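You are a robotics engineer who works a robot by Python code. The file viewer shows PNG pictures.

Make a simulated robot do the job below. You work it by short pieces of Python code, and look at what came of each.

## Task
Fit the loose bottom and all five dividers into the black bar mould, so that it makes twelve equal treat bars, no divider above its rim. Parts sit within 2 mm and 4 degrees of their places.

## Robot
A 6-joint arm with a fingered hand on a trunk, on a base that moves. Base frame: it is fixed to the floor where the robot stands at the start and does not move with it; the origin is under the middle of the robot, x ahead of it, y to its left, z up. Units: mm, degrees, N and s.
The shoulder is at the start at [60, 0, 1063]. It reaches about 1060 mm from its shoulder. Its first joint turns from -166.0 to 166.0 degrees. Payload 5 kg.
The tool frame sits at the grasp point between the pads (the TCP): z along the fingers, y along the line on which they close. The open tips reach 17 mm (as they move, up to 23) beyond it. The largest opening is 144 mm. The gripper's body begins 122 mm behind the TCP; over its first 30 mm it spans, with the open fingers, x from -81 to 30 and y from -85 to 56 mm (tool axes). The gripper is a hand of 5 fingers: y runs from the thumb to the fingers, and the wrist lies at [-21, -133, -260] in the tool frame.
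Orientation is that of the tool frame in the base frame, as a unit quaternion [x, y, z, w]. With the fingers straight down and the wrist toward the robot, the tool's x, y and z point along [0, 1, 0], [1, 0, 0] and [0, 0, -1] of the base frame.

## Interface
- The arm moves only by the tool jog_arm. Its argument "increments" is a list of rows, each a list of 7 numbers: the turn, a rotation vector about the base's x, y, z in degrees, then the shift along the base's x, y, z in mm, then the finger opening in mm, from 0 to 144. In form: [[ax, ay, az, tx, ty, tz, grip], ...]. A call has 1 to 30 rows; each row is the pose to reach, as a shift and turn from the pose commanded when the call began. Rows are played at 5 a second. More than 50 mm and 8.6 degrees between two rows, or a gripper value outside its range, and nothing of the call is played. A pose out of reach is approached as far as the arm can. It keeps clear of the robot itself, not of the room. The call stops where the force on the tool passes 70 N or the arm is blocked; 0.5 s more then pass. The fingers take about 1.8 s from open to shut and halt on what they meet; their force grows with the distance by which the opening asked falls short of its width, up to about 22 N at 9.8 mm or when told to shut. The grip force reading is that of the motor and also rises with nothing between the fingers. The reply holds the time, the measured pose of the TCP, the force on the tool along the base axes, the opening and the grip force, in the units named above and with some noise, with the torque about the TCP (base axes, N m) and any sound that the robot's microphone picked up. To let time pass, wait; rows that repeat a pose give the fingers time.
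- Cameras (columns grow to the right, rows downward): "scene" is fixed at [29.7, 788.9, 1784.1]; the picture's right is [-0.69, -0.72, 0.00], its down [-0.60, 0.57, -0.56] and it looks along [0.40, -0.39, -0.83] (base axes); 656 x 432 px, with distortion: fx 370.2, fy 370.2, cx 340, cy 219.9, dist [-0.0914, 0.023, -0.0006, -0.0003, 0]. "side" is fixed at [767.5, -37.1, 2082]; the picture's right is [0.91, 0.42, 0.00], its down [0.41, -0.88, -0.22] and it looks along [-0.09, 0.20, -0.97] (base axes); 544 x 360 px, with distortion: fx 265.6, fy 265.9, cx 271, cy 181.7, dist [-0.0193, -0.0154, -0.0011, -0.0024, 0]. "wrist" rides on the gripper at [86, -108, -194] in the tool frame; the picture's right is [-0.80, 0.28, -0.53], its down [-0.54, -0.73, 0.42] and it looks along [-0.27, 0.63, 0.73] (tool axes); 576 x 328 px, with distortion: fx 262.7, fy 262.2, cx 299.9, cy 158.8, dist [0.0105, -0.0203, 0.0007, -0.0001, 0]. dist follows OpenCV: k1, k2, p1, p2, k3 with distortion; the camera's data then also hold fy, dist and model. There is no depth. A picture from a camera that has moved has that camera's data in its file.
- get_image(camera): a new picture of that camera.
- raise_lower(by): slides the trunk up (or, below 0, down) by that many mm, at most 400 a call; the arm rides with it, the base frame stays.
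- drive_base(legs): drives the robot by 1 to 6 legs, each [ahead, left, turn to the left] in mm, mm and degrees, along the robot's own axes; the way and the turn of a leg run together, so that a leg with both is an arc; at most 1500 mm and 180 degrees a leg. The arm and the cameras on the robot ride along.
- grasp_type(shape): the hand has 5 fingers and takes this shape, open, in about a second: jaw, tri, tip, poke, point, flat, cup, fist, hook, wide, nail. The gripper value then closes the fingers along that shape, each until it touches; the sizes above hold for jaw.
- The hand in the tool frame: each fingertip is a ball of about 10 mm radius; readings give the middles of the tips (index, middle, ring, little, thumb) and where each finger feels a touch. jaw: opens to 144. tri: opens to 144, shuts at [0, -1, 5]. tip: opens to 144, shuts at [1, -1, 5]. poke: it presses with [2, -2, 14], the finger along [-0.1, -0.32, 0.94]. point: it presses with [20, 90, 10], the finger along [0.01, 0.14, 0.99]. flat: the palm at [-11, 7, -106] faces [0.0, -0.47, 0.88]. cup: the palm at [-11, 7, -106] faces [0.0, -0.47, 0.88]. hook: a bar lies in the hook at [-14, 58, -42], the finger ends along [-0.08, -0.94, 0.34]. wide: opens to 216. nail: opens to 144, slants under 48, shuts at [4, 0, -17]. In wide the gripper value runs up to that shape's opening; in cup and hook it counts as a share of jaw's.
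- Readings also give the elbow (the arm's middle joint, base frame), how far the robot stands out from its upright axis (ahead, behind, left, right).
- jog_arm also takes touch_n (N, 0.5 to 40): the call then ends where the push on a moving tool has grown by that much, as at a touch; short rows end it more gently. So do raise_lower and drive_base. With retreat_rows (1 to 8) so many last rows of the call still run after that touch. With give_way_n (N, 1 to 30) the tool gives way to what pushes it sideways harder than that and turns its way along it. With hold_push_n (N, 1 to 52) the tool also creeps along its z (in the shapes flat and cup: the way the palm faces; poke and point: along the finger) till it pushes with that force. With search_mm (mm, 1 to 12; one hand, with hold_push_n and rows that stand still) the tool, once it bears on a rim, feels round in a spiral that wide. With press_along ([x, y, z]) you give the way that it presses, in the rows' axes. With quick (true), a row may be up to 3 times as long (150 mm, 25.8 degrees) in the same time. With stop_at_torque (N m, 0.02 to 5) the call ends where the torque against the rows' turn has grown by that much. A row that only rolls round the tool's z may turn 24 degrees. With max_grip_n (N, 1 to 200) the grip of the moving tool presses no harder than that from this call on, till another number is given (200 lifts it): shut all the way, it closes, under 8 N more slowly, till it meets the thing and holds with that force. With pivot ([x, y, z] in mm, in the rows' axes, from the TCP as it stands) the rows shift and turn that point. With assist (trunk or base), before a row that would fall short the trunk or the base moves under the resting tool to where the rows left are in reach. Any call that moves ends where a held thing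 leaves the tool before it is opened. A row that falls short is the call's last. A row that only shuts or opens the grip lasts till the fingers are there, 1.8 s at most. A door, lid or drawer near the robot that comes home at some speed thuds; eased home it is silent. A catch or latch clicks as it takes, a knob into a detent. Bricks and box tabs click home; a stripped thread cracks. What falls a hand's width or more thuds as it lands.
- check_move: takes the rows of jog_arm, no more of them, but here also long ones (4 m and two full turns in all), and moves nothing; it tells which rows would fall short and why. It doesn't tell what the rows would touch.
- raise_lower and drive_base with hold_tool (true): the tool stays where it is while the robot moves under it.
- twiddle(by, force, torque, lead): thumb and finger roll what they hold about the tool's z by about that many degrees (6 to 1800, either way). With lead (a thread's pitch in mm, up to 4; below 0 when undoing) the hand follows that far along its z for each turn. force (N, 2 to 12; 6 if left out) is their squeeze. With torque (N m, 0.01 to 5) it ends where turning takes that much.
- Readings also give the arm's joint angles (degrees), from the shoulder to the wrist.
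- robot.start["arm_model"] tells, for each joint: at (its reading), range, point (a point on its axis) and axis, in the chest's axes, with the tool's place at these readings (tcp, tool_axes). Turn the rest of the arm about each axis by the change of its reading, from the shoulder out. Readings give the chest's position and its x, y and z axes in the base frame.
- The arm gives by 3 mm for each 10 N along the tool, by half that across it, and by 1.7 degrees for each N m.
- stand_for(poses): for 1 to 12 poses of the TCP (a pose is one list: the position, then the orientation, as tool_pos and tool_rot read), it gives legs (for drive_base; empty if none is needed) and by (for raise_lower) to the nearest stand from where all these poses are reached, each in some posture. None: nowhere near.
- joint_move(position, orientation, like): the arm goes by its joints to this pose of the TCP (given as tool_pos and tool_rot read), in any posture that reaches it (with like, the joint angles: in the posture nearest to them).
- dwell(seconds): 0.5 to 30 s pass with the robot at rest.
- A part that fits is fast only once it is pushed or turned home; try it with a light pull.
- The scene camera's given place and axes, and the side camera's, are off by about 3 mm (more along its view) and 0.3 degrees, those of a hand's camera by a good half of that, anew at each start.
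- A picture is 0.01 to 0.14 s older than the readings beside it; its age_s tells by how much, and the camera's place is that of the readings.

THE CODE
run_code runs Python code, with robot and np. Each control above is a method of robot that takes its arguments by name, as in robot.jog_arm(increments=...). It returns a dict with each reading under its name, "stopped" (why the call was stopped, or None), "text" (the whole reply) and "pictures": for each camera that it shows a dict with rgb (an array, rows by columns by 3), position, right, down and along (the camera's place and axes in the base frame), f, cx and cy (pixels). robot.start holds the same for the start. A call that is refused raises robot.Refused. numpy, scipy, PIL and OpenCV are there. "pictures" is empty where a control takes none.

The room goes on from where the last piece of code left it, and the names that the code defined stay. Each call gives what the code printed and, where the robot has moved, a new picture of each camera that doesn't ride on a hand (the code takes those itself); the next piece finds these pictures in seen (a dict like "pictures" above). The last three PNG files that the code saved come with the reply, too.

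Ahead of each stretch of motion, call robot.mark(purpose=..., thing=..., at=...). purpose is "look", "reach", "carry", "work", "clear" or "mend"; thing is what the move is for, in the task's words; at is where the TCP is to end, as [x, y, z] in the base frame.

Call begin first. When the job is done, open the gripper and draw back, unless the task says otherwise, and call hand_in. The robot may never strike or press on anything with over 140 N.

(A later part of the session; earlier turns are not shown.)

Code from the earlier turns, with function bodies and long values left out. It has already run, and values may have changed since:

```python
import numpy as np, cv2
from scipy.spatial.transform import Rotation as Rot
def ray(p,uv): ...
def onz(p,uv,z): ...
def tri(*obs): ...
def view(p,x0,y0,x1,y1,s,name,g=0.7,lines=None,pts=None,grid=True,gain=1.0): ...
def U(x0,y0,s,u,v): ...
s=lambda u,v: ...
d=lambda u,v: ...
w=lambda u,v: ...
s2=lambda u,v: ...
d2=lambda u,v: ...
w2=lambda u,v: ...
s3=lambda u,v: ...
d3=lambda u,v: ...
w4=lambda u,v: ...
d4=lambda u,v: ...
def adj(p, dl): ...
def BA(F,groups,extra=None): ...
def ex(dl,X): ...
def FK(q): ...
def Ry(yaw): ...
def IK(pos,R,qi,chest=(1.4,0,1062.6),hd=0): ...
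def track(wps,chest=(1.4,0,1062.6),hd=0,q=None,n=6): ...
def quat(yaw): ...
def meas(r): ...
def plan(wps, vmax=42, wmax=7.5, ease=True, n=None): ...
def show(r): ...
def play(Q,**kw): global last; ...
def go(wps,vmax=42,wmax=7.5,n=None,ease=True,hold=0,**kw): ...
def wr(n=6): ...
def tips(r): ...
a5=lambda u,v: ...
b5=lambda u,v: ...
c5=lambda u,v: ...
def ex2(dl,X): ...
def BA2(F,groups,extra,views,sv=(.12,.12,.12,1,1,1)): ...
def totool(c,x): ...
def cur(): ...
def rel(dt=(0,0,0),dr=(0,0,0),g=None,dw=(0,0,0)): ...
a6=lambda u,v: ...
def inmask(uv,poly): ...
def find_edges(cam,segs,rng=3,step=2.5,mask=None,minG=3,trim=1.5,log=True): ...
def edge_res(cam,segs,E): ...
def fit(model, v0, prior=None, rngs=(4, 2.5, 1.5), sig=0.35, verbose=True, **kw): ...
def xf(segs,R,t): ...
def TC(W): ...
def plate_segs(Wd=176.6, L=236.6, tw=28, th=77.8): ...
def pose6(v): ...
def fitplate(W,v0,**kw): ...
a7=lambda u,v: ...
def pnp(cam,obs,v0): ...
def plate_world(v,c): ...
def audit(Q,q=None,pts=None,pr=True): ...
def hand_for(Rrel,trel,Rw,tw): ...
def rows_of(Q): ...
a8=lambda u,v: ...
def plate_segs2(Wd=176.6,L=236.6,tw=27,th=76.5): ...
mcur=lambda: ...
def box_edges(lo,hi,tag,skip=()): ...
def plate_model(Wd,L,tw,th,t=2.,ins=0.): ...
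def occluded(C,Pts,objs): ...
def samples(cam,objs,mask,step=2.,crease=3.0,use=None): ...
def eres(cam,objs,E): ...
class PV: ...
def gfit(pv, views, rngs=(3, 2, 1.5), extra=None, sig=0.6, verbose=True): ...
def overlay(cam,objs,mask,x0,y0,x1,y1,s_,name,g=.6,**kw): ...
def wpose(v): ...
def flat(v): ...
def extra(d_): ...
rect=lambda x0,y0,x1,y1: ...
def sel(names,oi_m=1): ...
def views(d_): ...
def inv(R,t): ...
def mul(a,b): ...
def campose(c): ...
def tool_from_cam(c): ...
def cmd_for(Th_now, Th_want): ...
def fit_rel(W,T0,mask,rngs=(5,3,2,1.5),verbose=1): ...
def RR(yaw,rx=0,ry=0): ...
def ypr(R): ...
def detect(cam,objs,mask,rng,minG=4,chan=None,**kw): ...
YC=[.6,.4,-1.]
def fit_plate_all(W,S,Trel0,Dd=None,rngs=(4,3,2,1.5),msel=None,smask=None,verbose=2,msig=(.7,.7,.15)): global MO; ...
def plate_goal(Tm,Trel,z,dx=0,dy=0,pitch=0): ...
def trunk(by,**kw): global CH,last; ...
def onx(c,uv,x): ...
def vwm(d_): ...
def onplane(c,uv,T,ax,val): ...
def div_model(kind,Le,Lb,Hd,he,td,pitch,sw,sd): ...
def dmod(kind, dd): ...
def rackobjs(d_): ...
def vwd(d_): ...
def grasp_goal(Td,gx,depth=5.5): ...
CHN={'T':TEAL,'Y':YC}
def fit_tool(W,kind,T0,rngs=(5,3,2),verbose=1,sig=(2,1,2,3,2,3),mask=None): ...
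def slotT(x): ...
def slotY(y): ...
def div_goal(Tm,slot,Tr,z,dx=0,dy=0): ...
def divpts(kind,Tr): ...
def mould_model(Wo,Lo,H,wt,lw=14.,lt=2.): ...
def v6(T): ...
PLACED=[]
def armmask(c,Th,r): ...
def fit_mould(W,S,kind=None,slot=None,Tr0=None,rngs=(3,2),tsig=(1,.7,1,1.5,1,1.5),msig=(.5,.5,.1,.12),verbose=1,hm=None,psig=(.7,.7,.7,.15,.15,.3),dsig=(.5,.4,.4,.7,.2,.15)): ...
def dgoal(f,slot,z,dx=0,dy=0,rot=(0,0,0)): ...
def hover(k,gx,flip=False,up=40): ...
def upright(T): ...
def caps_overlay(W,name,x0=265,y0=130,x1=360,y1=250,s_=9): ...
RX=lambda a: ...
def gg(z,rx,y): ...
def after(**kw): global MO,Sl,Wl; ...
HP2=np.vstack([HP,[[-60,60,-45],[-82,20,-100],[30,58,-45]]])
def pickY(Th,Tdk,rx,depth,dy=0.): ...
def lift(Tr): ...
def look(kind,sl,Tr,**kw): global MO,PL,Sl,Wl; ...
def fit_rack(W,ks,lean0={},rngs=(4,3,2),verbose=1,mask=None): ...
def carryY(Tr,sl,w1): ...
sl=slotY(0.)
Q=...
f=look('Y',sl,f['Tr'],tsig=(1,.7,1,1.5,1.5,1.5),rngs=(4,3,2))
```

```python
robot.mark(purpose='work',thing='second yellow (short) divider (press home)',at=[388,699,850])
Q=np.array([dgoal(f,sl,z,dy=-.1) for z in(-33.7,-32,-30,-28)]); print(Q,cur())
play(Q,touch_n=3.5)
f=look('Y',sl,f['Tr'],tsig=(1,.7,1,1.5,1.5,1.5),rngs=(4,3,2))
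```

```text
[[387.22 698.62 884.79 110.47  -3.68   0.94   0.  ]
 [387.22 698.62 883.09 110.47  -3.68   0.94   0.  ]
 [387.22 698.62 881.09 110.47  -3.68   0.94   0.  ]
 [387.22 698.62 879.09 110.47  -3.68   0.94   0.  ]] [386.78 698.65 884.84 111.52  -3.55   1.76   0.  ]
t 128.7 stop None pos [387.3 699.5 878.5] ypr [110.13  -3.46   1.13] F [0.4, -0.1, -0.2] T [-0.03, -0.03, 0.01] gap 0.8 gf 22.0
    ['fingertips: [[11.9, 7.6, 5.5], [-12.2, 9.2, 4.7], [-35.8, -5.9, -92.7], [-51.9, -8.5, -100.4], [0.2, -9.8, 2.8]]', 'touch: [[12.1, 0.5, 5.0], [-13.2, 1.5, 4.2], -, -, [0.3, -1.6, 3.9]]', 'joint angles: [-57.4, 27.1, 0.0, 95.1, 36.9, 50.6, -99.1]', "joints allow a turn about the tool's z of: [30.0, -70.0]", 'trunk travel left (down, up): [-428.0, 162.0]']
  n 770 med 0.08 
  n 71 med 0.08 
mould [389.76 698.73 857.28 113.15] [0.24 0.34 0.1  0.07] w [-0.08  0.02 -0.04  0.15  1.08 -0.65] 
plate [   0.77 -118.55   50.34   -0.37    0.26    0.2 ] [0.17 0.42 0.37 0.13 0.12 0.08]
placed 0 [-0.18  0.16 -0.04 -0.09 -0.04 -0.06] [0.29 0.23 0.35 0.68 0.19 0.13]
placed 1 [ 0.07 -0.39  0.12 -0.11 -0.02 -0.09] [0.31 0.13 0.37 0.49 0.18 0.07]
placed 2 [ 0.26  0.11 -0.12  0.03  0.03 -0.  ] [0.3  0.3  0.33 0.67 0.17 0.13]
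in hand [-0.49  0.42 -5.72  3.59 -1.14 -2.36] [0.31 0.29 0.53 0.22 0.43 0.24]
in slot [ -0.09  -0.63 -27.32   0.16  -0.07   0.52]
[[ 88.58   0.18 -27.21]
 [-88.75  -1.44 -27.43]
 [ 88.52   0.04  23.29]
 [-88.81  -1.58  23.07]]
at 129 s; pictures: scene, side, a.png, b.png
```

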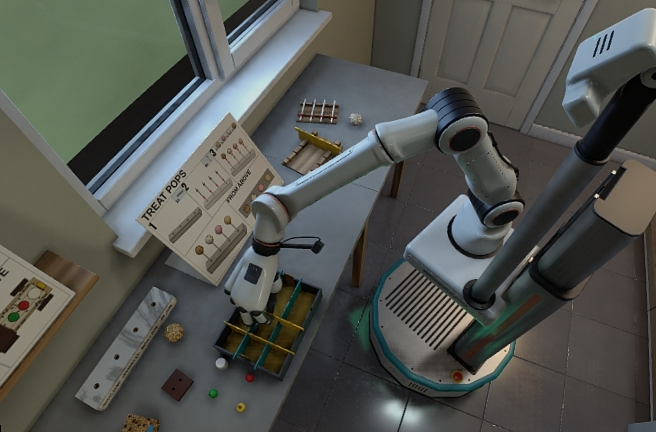

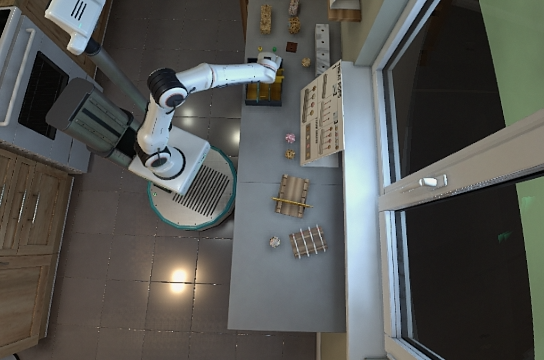

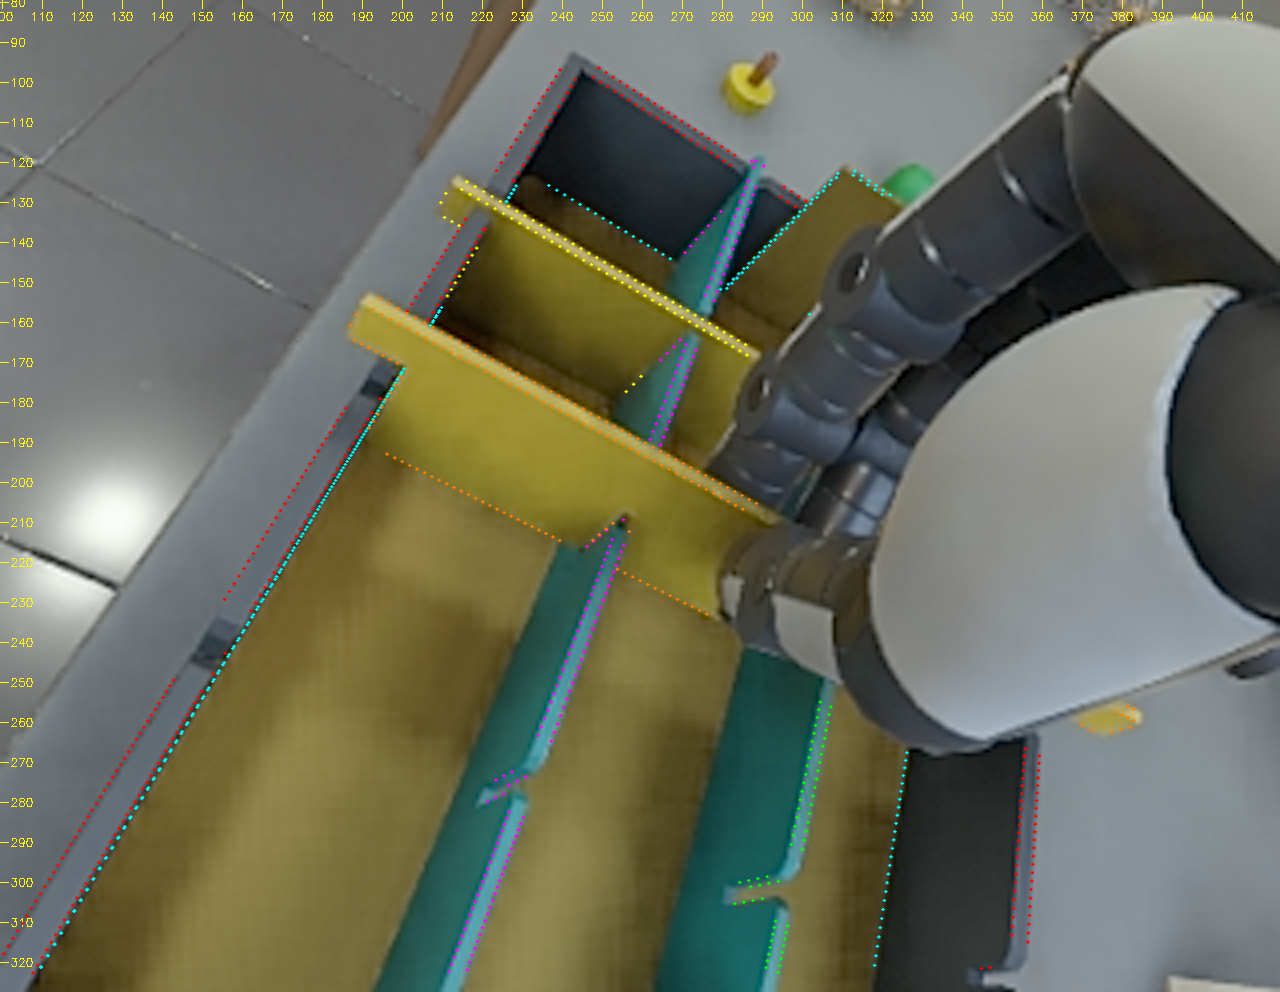

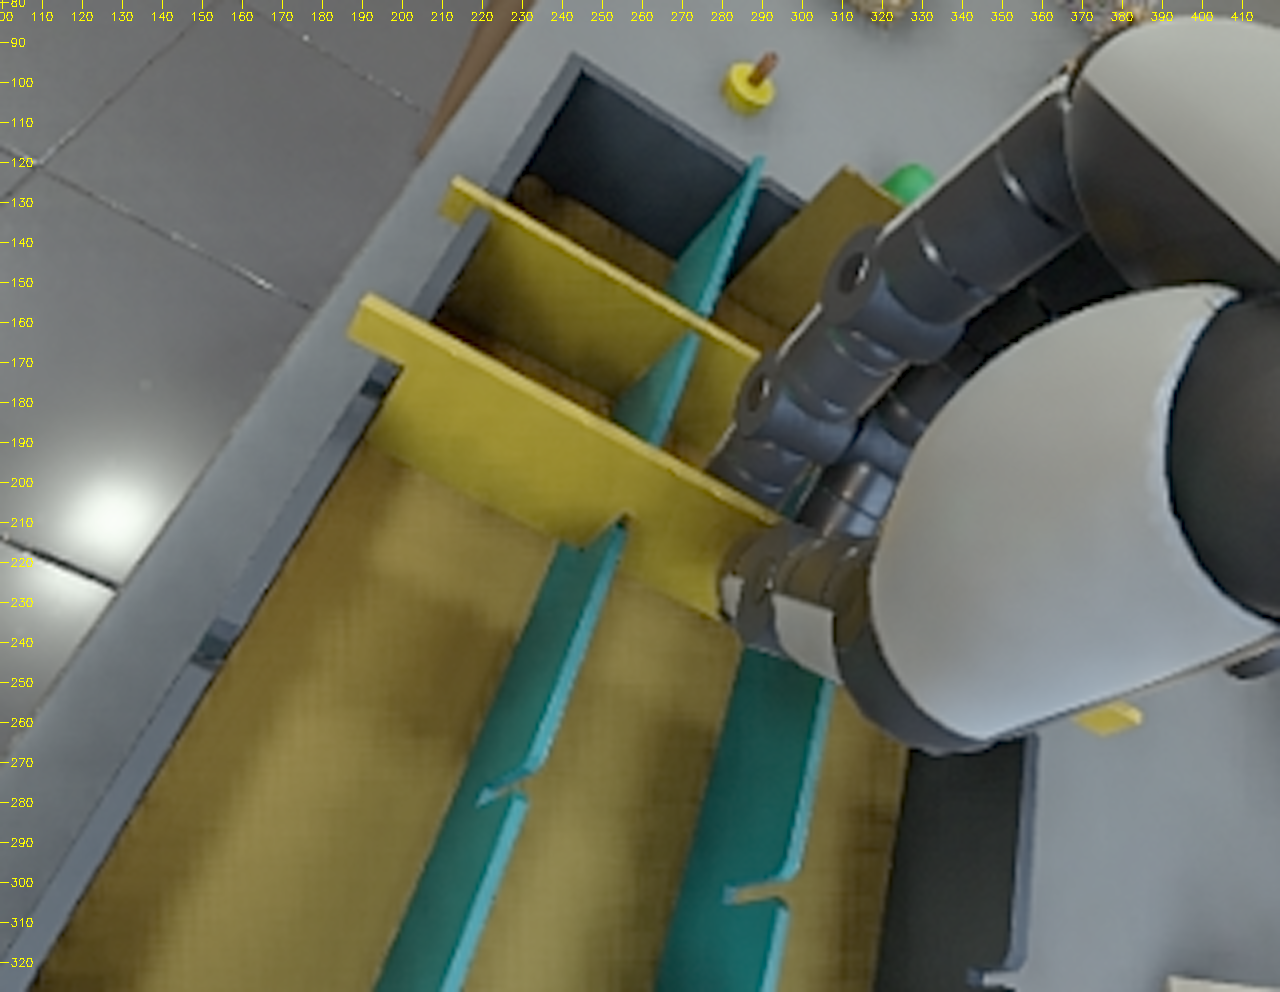

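```python
import inspect
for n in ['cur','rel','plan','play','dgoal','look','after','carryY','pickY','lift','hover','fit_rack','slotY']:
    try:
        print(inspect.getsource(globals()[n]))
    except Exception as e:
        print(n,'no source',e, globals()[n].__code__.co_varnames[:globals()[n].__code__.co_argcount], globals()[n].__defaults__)
print(cur())
print({k:(v if np.size(v)<20 else '...') for k,v in f.items()} if isinstance(f,dict) else f)
```

```text
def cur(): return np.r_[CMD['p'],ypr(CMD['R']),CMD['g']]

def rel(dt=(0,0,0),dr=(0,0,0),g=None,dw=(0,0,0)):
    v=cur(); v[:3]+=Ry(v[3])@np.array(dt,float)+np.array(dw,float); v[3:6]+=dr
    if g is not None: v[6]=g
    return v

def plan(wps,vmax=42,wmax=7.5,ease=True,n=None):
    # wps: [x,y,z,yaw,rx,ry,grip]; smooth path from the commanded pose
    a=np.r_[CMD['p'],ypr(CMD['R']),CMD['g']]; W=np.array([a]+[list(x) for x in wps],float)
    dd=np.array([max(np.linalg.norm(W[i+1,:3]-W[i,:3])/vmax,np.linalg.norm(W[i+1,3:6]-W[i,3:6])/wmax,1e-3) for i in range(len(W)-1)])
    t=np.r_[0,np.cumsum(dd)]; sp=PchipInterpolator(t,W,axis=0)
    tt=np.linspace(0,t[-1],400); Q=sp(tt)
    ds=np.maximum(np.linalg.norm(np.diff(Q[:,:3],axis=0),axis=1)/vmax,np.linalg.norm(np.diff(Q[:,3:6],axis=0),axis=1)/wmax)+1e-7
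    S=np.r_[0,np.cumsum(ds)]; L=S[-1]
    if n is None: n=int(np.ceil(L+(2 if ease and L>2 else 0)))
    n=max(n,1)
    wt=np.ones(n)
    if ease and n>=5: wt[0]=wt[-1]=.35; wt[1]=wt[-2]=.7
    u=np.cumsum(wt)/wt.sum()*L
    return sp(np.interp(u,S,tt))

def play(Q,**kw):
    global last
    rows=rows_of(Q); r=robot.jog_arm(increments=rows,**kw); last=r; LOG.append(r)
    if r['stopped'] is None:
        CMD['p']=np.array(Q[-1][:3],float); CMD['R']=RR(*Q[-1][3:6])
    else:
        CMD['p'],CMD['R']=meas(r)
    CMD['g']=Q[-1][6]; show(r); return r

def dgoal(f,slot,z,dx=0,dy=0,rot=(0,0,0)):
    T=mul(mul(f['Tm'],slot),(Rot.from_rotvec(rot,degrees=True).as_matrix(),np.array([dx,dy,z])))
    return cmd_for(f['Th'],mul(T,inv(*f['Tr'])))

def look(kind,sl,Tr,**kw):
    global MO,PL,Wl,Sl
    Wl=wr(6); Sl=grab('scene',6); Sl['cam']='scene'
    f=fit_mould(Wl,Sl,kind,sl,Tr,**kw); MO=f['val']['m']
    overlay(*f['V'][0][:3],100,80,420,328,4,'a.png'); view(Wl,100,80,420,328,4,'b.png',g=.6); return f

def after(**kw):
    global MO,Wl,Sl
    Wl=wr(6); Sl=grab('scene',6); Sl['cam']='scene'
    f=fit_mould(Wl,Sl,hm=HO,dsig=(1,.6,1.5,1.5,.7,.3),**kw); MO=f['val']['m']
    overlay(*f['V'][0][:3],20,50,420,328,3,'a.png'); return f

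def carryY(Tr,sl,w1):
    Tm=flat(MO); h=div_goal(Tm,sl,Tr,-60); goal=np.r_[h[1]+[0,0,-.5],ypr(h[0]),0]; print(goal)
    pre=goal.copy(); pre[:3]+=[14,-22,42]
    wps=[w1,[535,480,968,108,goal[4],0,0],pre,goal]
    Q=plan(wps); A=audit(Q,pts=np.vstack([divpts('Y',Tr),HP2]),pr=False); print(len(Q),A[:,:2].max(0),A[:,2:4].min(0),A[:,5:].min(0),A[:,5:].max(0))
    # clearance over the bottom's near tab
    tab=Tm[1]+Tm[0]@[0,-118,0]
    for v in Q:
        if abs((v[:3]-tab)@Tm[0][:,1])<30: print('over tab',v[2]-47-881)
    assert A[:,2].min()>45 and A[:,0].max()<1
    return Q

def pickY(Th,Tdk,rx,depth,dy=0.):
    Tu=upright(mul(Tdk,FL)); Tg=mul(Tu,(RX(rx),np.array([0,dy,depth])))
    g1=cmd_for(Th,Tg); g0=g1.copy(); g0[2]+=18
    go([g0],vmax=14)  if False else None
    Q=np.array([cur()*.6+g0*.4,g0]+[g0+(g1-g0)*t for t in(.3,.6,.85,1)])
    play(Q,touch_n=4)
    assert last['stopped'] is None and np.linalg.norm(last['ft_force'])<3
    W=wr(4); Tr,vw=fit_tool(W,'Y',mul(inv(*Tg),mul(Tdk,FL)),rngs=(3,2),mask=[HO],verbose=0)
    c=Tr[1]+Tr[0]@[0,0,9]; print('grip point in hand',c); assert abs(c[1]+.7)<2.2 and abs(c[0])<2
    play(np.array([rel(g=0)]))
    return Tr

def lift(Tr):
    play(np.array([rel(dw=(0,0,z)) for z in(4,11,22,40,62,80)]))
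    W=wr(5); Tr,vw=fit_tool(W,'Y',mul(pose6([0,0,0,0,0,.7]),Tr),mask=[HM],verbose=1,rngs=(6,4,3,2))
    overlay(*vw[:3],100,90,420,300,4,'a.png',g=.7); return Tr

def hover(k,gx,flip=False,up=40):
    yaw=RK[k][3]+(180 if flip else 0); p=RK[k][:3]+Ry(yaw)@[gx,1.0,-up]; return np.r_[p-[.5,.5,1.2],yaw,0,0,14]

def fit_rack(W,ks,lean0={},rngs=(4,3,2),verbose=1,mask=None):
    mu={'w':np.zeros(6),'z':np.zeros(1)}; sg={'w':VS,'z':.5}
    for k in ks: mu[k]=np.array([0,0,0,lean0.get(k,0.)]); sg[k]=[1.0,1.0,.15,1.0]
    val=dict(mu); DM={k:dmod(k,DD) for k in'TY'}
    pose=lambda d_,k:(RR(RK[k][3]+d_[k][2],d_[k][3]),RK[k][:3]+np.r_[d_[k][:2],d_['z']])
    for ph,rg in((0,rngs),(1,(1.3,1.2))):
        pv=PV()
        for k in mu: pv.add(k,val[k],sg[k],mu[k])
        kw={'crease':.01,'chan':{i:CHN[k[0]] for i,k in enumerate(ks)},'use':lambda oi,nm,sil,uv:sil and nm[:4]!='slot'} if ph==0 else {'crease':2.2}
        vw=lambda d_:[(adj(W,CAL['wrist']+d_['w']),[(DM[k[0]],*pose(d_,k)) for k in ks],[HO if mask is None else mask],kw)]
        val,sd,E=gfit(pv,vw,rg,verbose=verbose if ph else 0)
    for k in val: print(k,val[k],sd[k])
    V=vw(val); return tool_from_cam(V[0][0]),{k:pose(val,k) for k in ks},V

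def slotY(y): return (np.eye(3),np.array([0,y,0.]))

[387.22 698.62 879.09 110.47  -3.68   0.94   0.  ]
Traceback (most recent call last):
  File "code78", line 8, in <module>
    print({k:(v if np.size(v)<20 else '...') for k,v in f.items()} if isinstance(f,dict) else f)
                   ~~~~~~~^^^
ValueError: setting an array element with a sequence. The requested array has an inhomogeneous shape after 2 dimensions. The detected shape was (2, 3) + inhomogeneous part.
at 129 s; pictures: none, as the robot has not moved
```

```python
Q=np.array([dgoal(f,sl,z) for z in(-25,-22,-18.5,-15,-11.5,-8,-5,-2.5,0,1.5,2.5)])
print(cur()); print(Q)
robot.mark(purpose='work',thing='second yellow (short) divider (press home)',at=[float(x) for x in Q[-1][:3]])
play(Q,touch_n=8)
f=look('Y',sl,f['Tr'],tsig=(1,.7,1,1.5,1.5,1.5),rngs=(4,3,2))
```

```text
[387.22 698.62 879.09 110.47  -3.68   0.94   0.  ]
[[386.88 699.17 876.77 110.99  -3.84   1.01   0.  ]
 [386.88 699.17 873.77 110.99  -3.84   1.01   0.  ]
 [386.88 699.17 870.27 110.99  -3.84   1.01   0.  ]
 [386.88 699.17 866.77 110.99  -3.84   1.01   0.  ]
 [386.88 699.17 863.27 110.99  -3.84   1.01   0.  ]
 [386.88 699.17 859.77 110.99  -3.84   1.01   0.  ]
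 [386.88 699.17 856.77 110.99  -3.84   1.01   0.  ]
 [386.88 699.17 854.27 110.99  -3.84   1.01   0.  ]
 [386.88 699.17 851.77 110.99  -3.84   1.01   0.  ]
 [386.88 699.17 850.27 110.99  -3.84   1.01   0.  ]
 [386.88 699.17 849.27 110.99  -3.84   1.01   0.  ]]
t 131.2 stop None pos [385.4 699.9 851.6] ypr [110.71  -3.98   1.37] F [-0.8, -1.0, 6.6] T [0.01, 0.01, 0.01] gap 0.9 gf 21.6
    ['fingertips: [[11.9, 7.6, 5.5], [-12.2, 9.2, 4.7], [-35.8, -5.9, -92.7], [-51.9, -8.5, -100.4], [0.2, -9.8, 2.8]]', 'touch: [[12.4, 0.6, 5.0], [-12.6, 2.1, 4.2], -, -, [-0.3, -2.2, 4.0]]', 'joint angles: [-57.2, 29.5, 0.0, 95.9, 40.8, 49.0, -103.3]', "joints allow a turn about the tool's z of: [30.0, -70.0]", 'trunk travel left (down, up): [-428.0, 162.0]']
  n 816 med 0.10 
  n 70 med 0.09 
mould [389.79 698.66 857.29 113.13] [0.25 0.34 0.1  0.07] w [ 0.01 -0.01  0.03 -0.37  0.4  -0.33] 
plate [   0.84 -118.89   50.06   -0.37    0.25    0.17] [0.14 0.43 0.36 0.12 0.12 0.07]
placed 0 [ 0.14  0.03 -0.02  0.02 -0.01 -0.02] [0.29 0.26 0.34 0.68 0.19 0.14]
placed 1 [ 0.27 -0.14  0.02  0.04 -0.01 -0.07] [0.32 0.13 0.36 0.45 0.18 0.07]
placed 2 [-0.01  0.19 -0.23  0.11 -0.02 -0.01] [0.26 0.31 0.3  0.66 0.16 0.14]
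in hand [-0.03  0.15 -6.1   3.45 -0.71 -2.68] [0.36 0.29 0.54 0.24 0.48 0.27]
in slot [ 0.89 -0.62 -1.22 -0.67  0.53 -0.35]
[[ 89.56  -1.17  -2.04]
 [-87.77  -0.07  -0.41]
 [ 90.03  -0.58  48.46]
 [-87.3    0.52  50.09]]
at 131 s; pictures: scene, side, a.png, b.png
```

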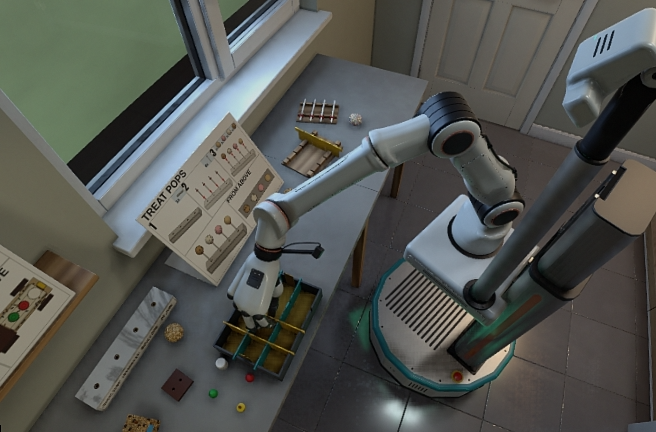

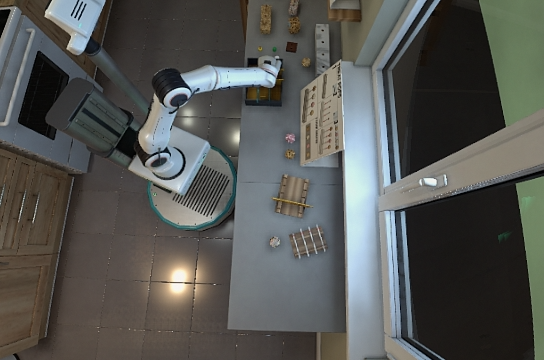

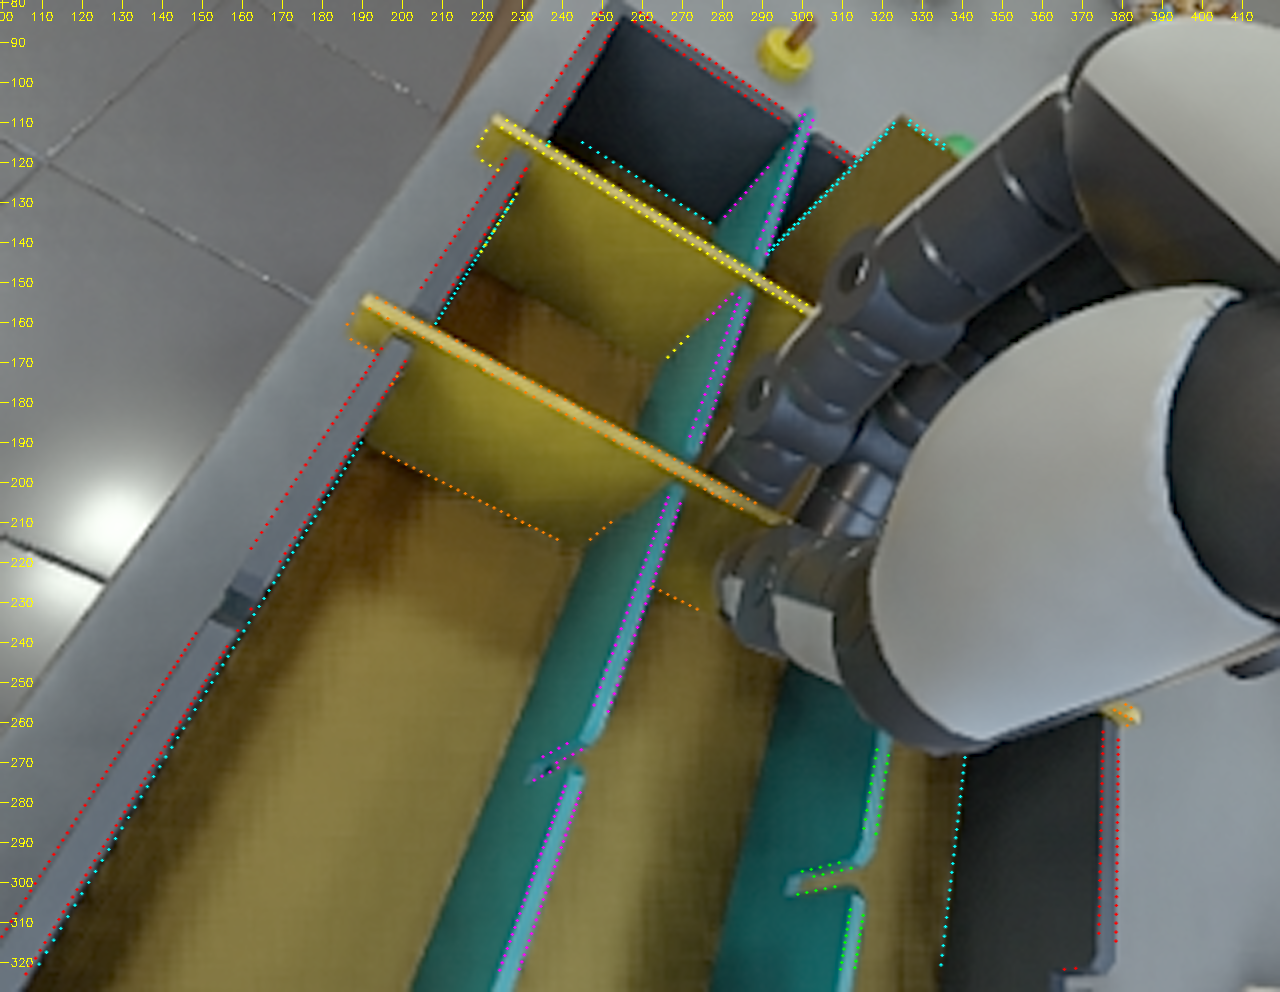

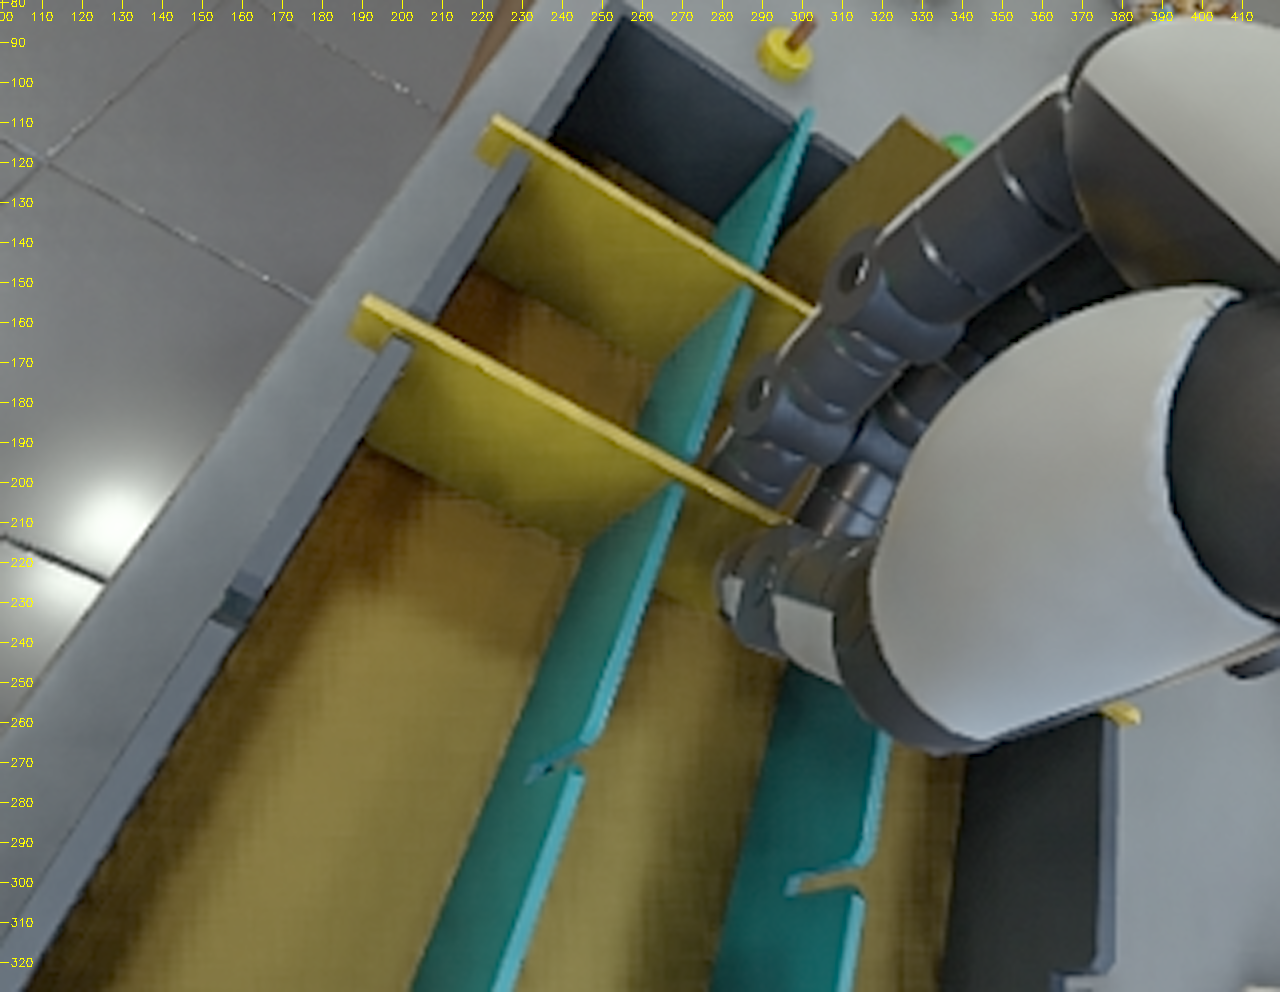

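```python
Q=np.array([rel(g=7),rel(dw=(0,0,1),g=14),rel(dw=(0,0,12),g=15),rel(dw=(0,0,32),g=15),rel(dw=(1,-3,58),g=15)])
robot.mark(purpose='clear',thing='second yellow (short) divider',at=[float(x) for x in Q[-1][:3]])
play(Q)
PLACED.append(['Y',sl,np.zeros(6)])
f=after()
view(Wl,100,50,420,328,4,'b.png',g=.6)
```

```text
t 134.1 stop None pos [387.4 695.7 906.6] ypr [110.71  -3.87   1.39] F [-0.4, 0.5, 0.2] T [0.01, 0.01, 0.01] gap 15.3 gf 0.1
    ['fingertips: [[12.7, 16.9, 4.7], [-11.9, 18.4, 4.6], [-34.7, -9.8, -78.6], [-50.7, -11.7, -88.3], [0.0, -18.7, 4.5]]', 'joint angles: [-57.0, 25.1, 0.0, 93.8, 34.1, 54.0, -97.7]', "joints allow a turn about the tool's z of: [30.0, -70.0]", 'trunk travel left (down, up): [-428.0, 162.0]']
  n 698 med 0.08 
  n 63 med 0.07 
mould [389.8  698.7  857.29 113.14] [0.25 0.35 0.1  0.08] w [-0.04 -0.02  0.03 -1.07  0.81  0.12] 
plate [   0.69 -118.56   50.43   -0.37    0.31    0.15] [0.18 0.43 0.41 0.13 0.13 0.08]
placed 0 [ 0.23 -0.   -0.02  0.01 -0.05 -0.04] [0.46 0.47 0.96 1.42 0.54 0.25]
placed 1 [ 0.41 -0.14  0.02 -0.01  0.01 -0.08] [0.52 0.28 1.11 0.85 0.52 0.13]
placed 2 [ 0.28  0.05 -0.62  0.38  0.02 -0.04] [0.37 0.52 0.74 1.34 0.43 0.27]
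placed 3 [ 0.95  0.06 -0.27  0.46  0.09 -0.06] [0.39 0.47 0.95 1.13 0.46 0.23]
at 134 s; pictures: scene, side, a.png, b.png
```

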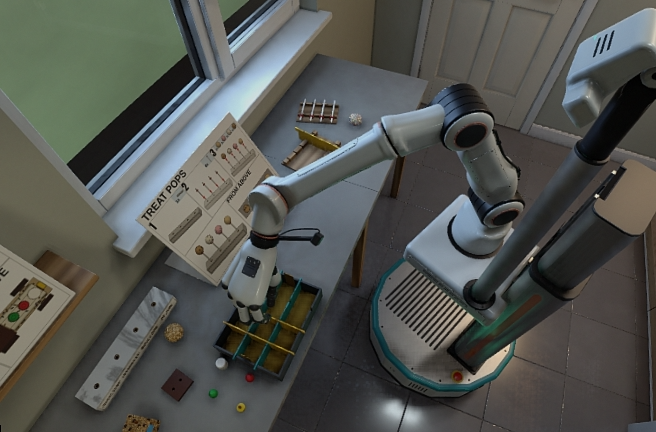

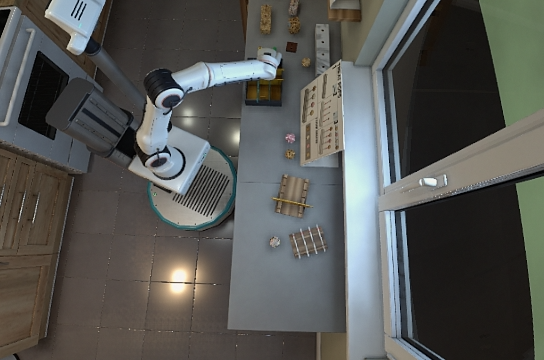

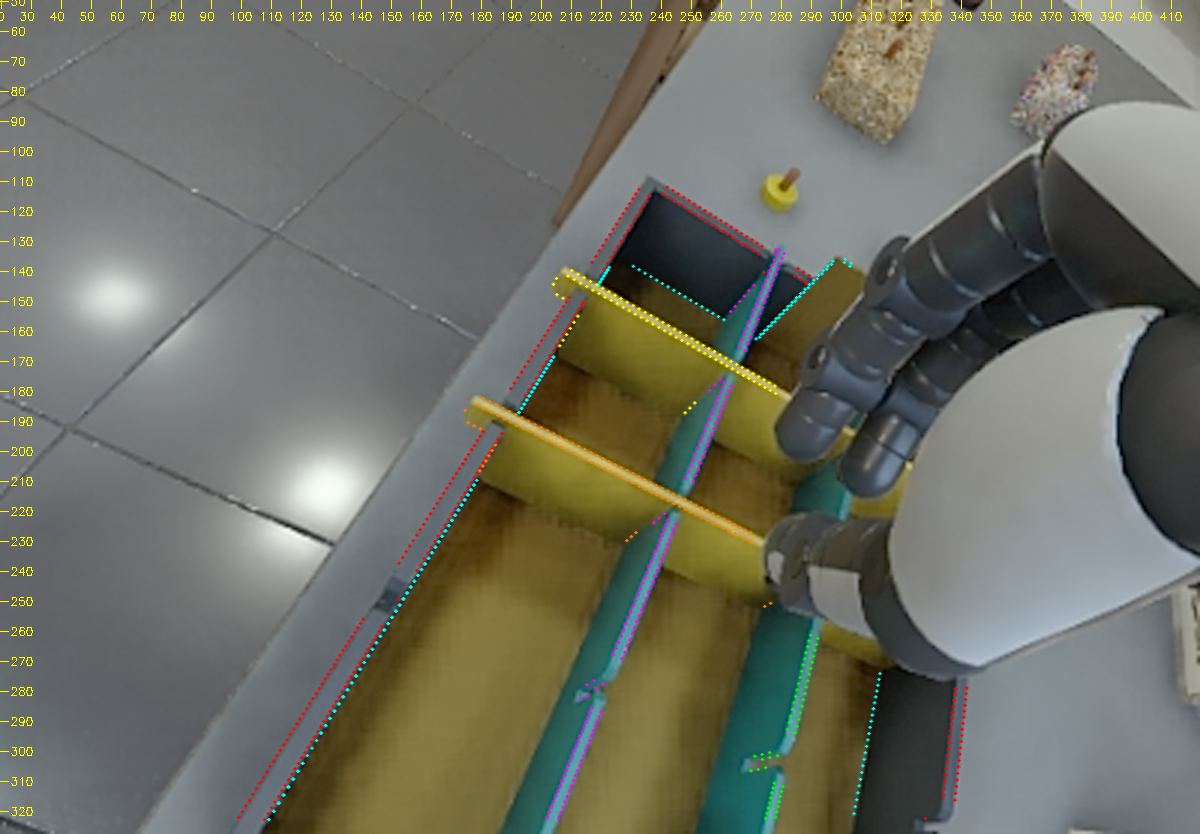

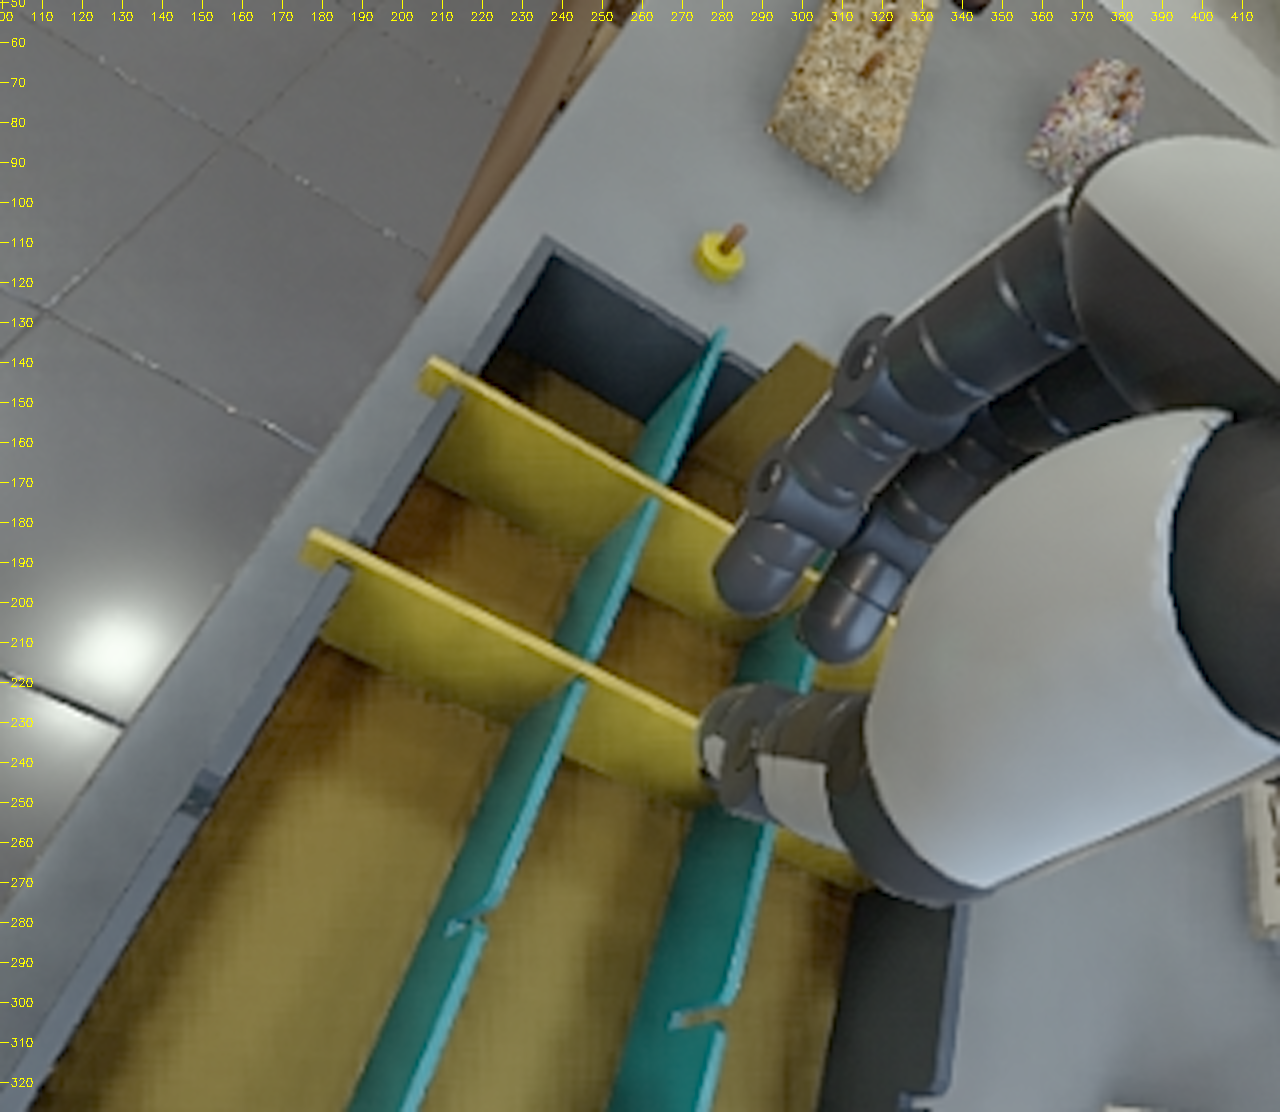

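```python
hv=hover('Y3',0,flip=True); hv[4]=-3; hv[6]=14
print(cur(),hv)
Q=plan([[410,650,945,110,-4,0,15],[545,450,965,107,-4,0,15],[745,205,935,103,-3,0,14],hv])
A=audit(Q,pts=HP2,pr=False); print(len(Q),A[:,:2].max(0),A[:,2:4].min(0),A[:,5:].min(0),A[:,5:].max(0))
assert A[:,2].min()>45 and A[:,0].max()<1
robot.mark(purpose='reach',thing='third yellow (short) divider',at=[float(x) for x in hv[:3]])
play(Q)
CHN['Y']=YC; Wk=wr(6); Th,Td,V=fit_rack(Wk,['Y3'])
overlay(*V[0][:3],100,90,420,328,4,'a.png')
```

```text
[387.88 696.17 907.27 110.99  -3.84   1.01  15.  ] [780.96 171.03 898.92 102.73  -3.     0.    14.  ]
19 [0.   6.67] [118.85 882.94] [ -56.26   11.73    0.     63.82    4.71   54.45 -148.2 ] [  4.97  44.56   0.   104.16  33.37 105.01 -98.05]
t 138.9 stop None pos [781.2 169.4 899.3] ypr [102.75  -3.14   0.23] F [-0.2, 0.5, 0.0] T [0.01, 0.0, -0.01] gap 13.5 gf 0.1
    ['fingertips: [[12.7, 16.9, 4.7], [-12.5, 16.6, 5.8], [-34.7, -9.8, -78.6], [-50.7, -11.7, -88.3], [0.0, -18.7, 4.5]]', 'joint angles: [5.0, 44.3, 0.0, 64.1, 4.7, 105.1, -148.3]', "joints allow a turn about the tool's z of: [80.0, -20.0]", 'trunk travel left (down, up): [-428.0, 162.0]']
  n 157 med 0.10 
w [-0.01 -0.01 -0.02 -0.03  0.41 -0.15] [0.09 0.1  0.09 0.84 0.79 1.05]
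z [0.02] [0.49]
Y3 [-0.16  0.24 -0.05  0.71] [0.8  0.82 0.1  0.23]
at 139 s; pictures: scene, side, a.png
```

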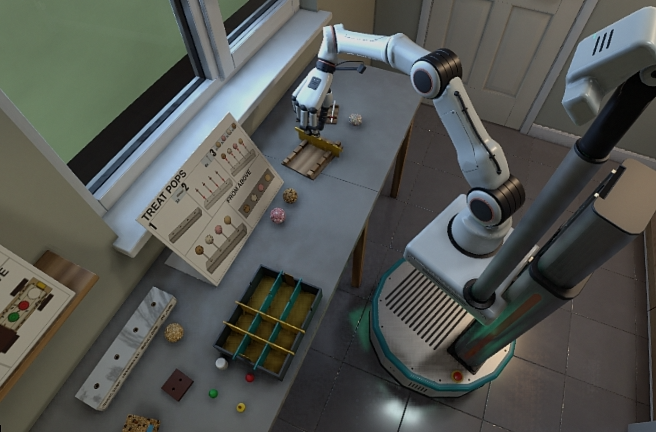

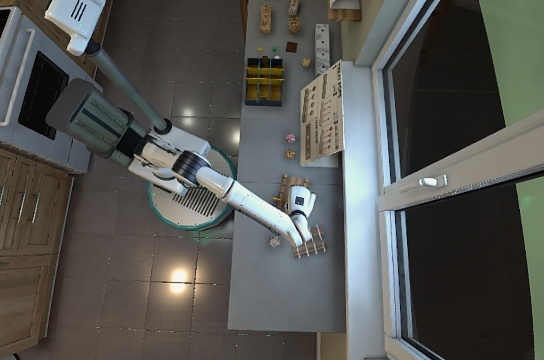

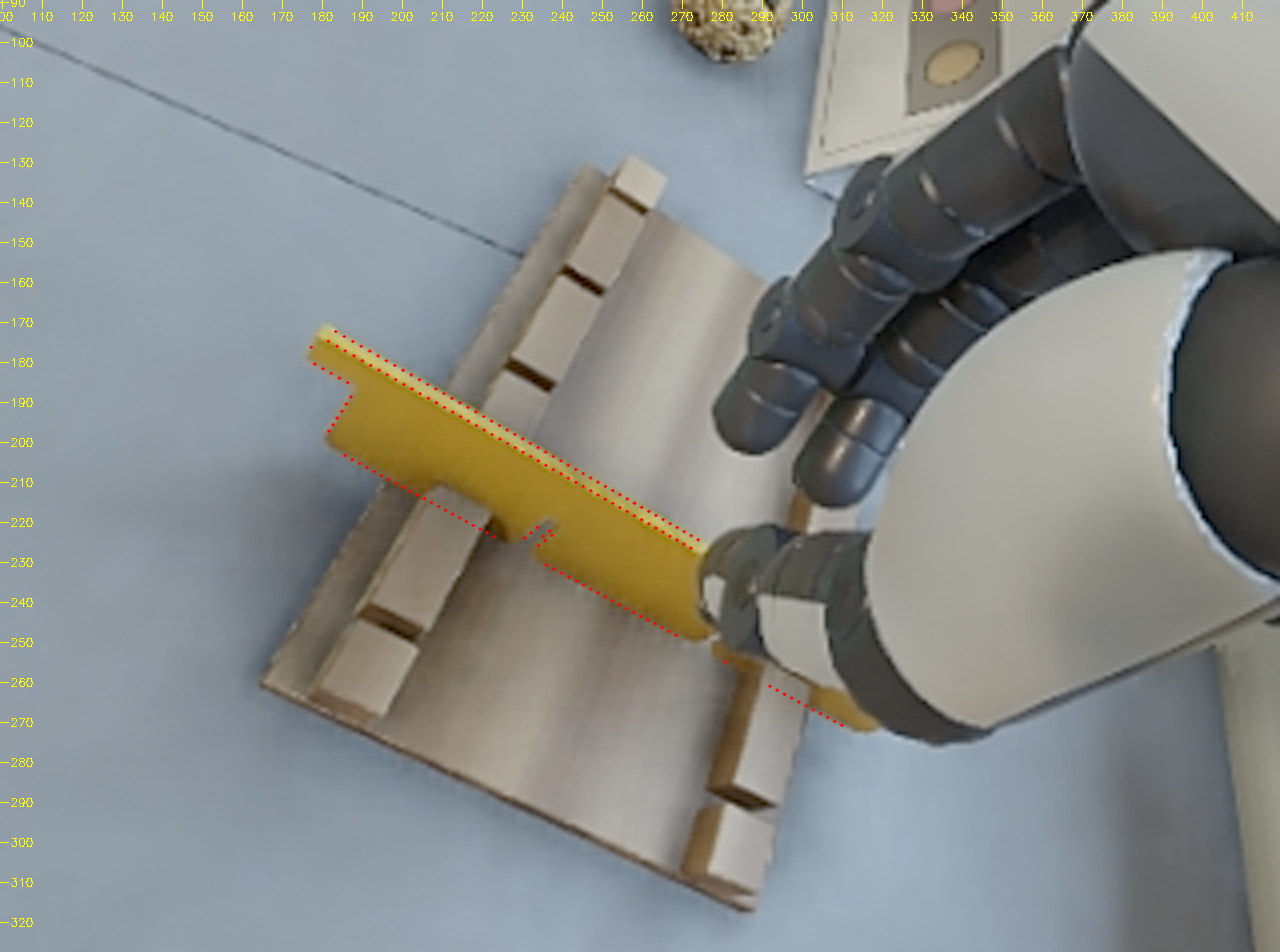

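```python
robot.mark(purpose='reach',thing='third yellow (short) divider',at=[781.5,170.5,855.5])
Tr=pickY(Th,Td['Y3'],-3,4.8,dy=0.5)
robot.mark(purpose='carry',thing='third yellow (short) divider',at=[410.,645.,851.])
Tr=lift(Tr)
print(Tr[1],Rot.from_matrix(Tr[0]).as_rotvec(degrees=True))
sl=slotY(-59.6)
Q=carryY(Tr,sl,[705,225,962,104,-3,0,0]); print(Q)
```

```text
t 141.1 stop None pos [780.2 172.7 856.7] ypr [102.75  -3.15   0.34] F [-0.8, -0.2, 0.4] T [-0.03, 0.01, 0.02] gap 13.5 gf 0.2
    ['fingertips: [[12.7, 16.9, 4.7], [-12.5, 16.6, 5.8], [-34.7, -9.8, -78.6], [-50.7, -11.7, -88.3], [0.0, -18.7, 4.5]]', 'joint angles: [4.8, 46.4, 0.0, 66.8, 7.4, 100.0, -148.7]', "joints allow a turn about the tool's z of: [80.0, -20.0]", 'trunk travel left (down, up): [-428.0, 162.0]']
[ 0.53 -1.26 -2.87  2.2  -0.36  0.15] [0.39 0.53 0.93 0.28 0.68 0.37]
[ 0.07 -1.45 -3.19  2.21  0.07 -0.1 ] [0.31 0.45 0.81 0.26 0.6  0.33]
grip point in hand [ 0.08 -1.8   5.81]
t 142.2 stop None pos [780.5 172.2 856.5] ypr [102.75  -3.14   0.23] F [0.6, -0.5, -0.3] T [-0.04, -0.03, 0.02] gap 0.0 gf 21.4
    ['mean force: [-0.03, -0.2, 0.38]', 'fingertips: [[11.8, 8.9, 5.1], [-12.4, 8.7, 5.8], [-34.8, -9.3, -81.8], [-50.5, -11.8, -91.6], [-0.8, -9.5, 4.1]]', 'touch: [[10.9, 1.3, 4.8], [-12.5, 0.7, 5.0], -, -, [-0.4, -1.7, 5.2]]', 'joint angles: [4.8, 46.4, 0.0, 66.8, 7.3, 100.0, -148.8]', "joints allow a turn about the tool's z of: [80.0, -20.0]", 'trunk travel left (down, up): [-428.0, 162.0]']
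t 143.9 stop None pos [780.8 172.4 935.1] ypr [102.75  -3.13   0.11] F [0.0, -0.2, -0.5] T [0.02, -0.01, 0.02] gap 0.0 gf 22.2
    ['fingertips: [[13.4, 8.1, 5.4], [-12.8, 7.9, 5.1], [-36.1, -7.2, -93.3], [-52.2, -6.6, -100.1], [-0.8, -9.5, 4.1]]', 'touch: [[13.2, 1.1, 5.0], [-12.7, 1.2, 5.2], -, -, [0.1, -2.2, 4.8]]', 'joint angles: [4.9, 42.7, 0.0, 61.5, 2.5, 109.6, -147.8]', "joints allow a turn about the tool's z of: [90.0, -20.0]", 'trunk travel left (down, up): [-428.0, 162.0]']
  n 127 med 0.04 
[-0.23 -0.03 -4.41  3.34  0.56  1.11] [0.29 0.53 0.87 0.26 0.5  0.3 ]
  n 190 med 0.08 
[-0.23  0.15 -4.16  3.44  0.46  1.17] [0.24 0.45 0.76 0.23 0.42 0.25]
[-0.23  0.15 -4.16] [3.44 0.46 1.17]
[413.   643.91 912.63 114.33  -3.44  -0.5    0.  ]
18 [0.   7.38] [ 82.74 866.29] [ -51.95   13.42    0.     64.93    3.33   58.21 -147.47] [   4.43   40.34    0.    101.17   32.85  108.   -106.15]
over tab 32.00152563615268
[[768.73 178.35 940.59 102.86  -3.    -0.09   0.  ]
 [746.82 192.19 949.88 103.23  -3.    -0.05   0.  ]
 [716.4  214.75 960.27 103.78  -3.    -0.01   0.  ]
 [688.48 242.22 963.04 104.33  -3.01   0.     0.  ]
 [663.83 272.81 964.47 104.81  -3.05   0.     0.  ]
 [641.61 305.24 965.61 105.24  -3.12   0.     0.  ]
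 [620.99 338.72 966.49 105.66  -3.2    0.     0.  ]
 [601.19 372.69 967.14 106.1   -3.28   0.     0.  ]
 [581.51 406.74 967.6  106.59  -3.35   0.     0.  ]
 [561.25 440.45 967.88 107.16  -3.41   0.     0.  ]
 [539.69 473.35 968.   107.84  -3.44   0.     0.  ]
 [516.46 505.07 967.68 108.88  -3.44  -0.04   0.  ]
 [492.43 536.18 966.42 110.44  -3.44  -0.15   0.  ]
 [468.17 567.05 964.05 112.17  -3.44  -0.3    0.  ]
 [444.24 597.99 960.   113.73  -3.44  -0.44   0.  ]
 [422.84 628.2  949.37 114.33  -3.44  -0.5    0.  ]
 [415.72 639.36 925.33 114.33  -3.44  -0.5    0.  ]
 [413.   643.91 912.63 114.33  -3.44  -0.5    0.  ]]
at 144 s; pictures: scene, side, a.png
```

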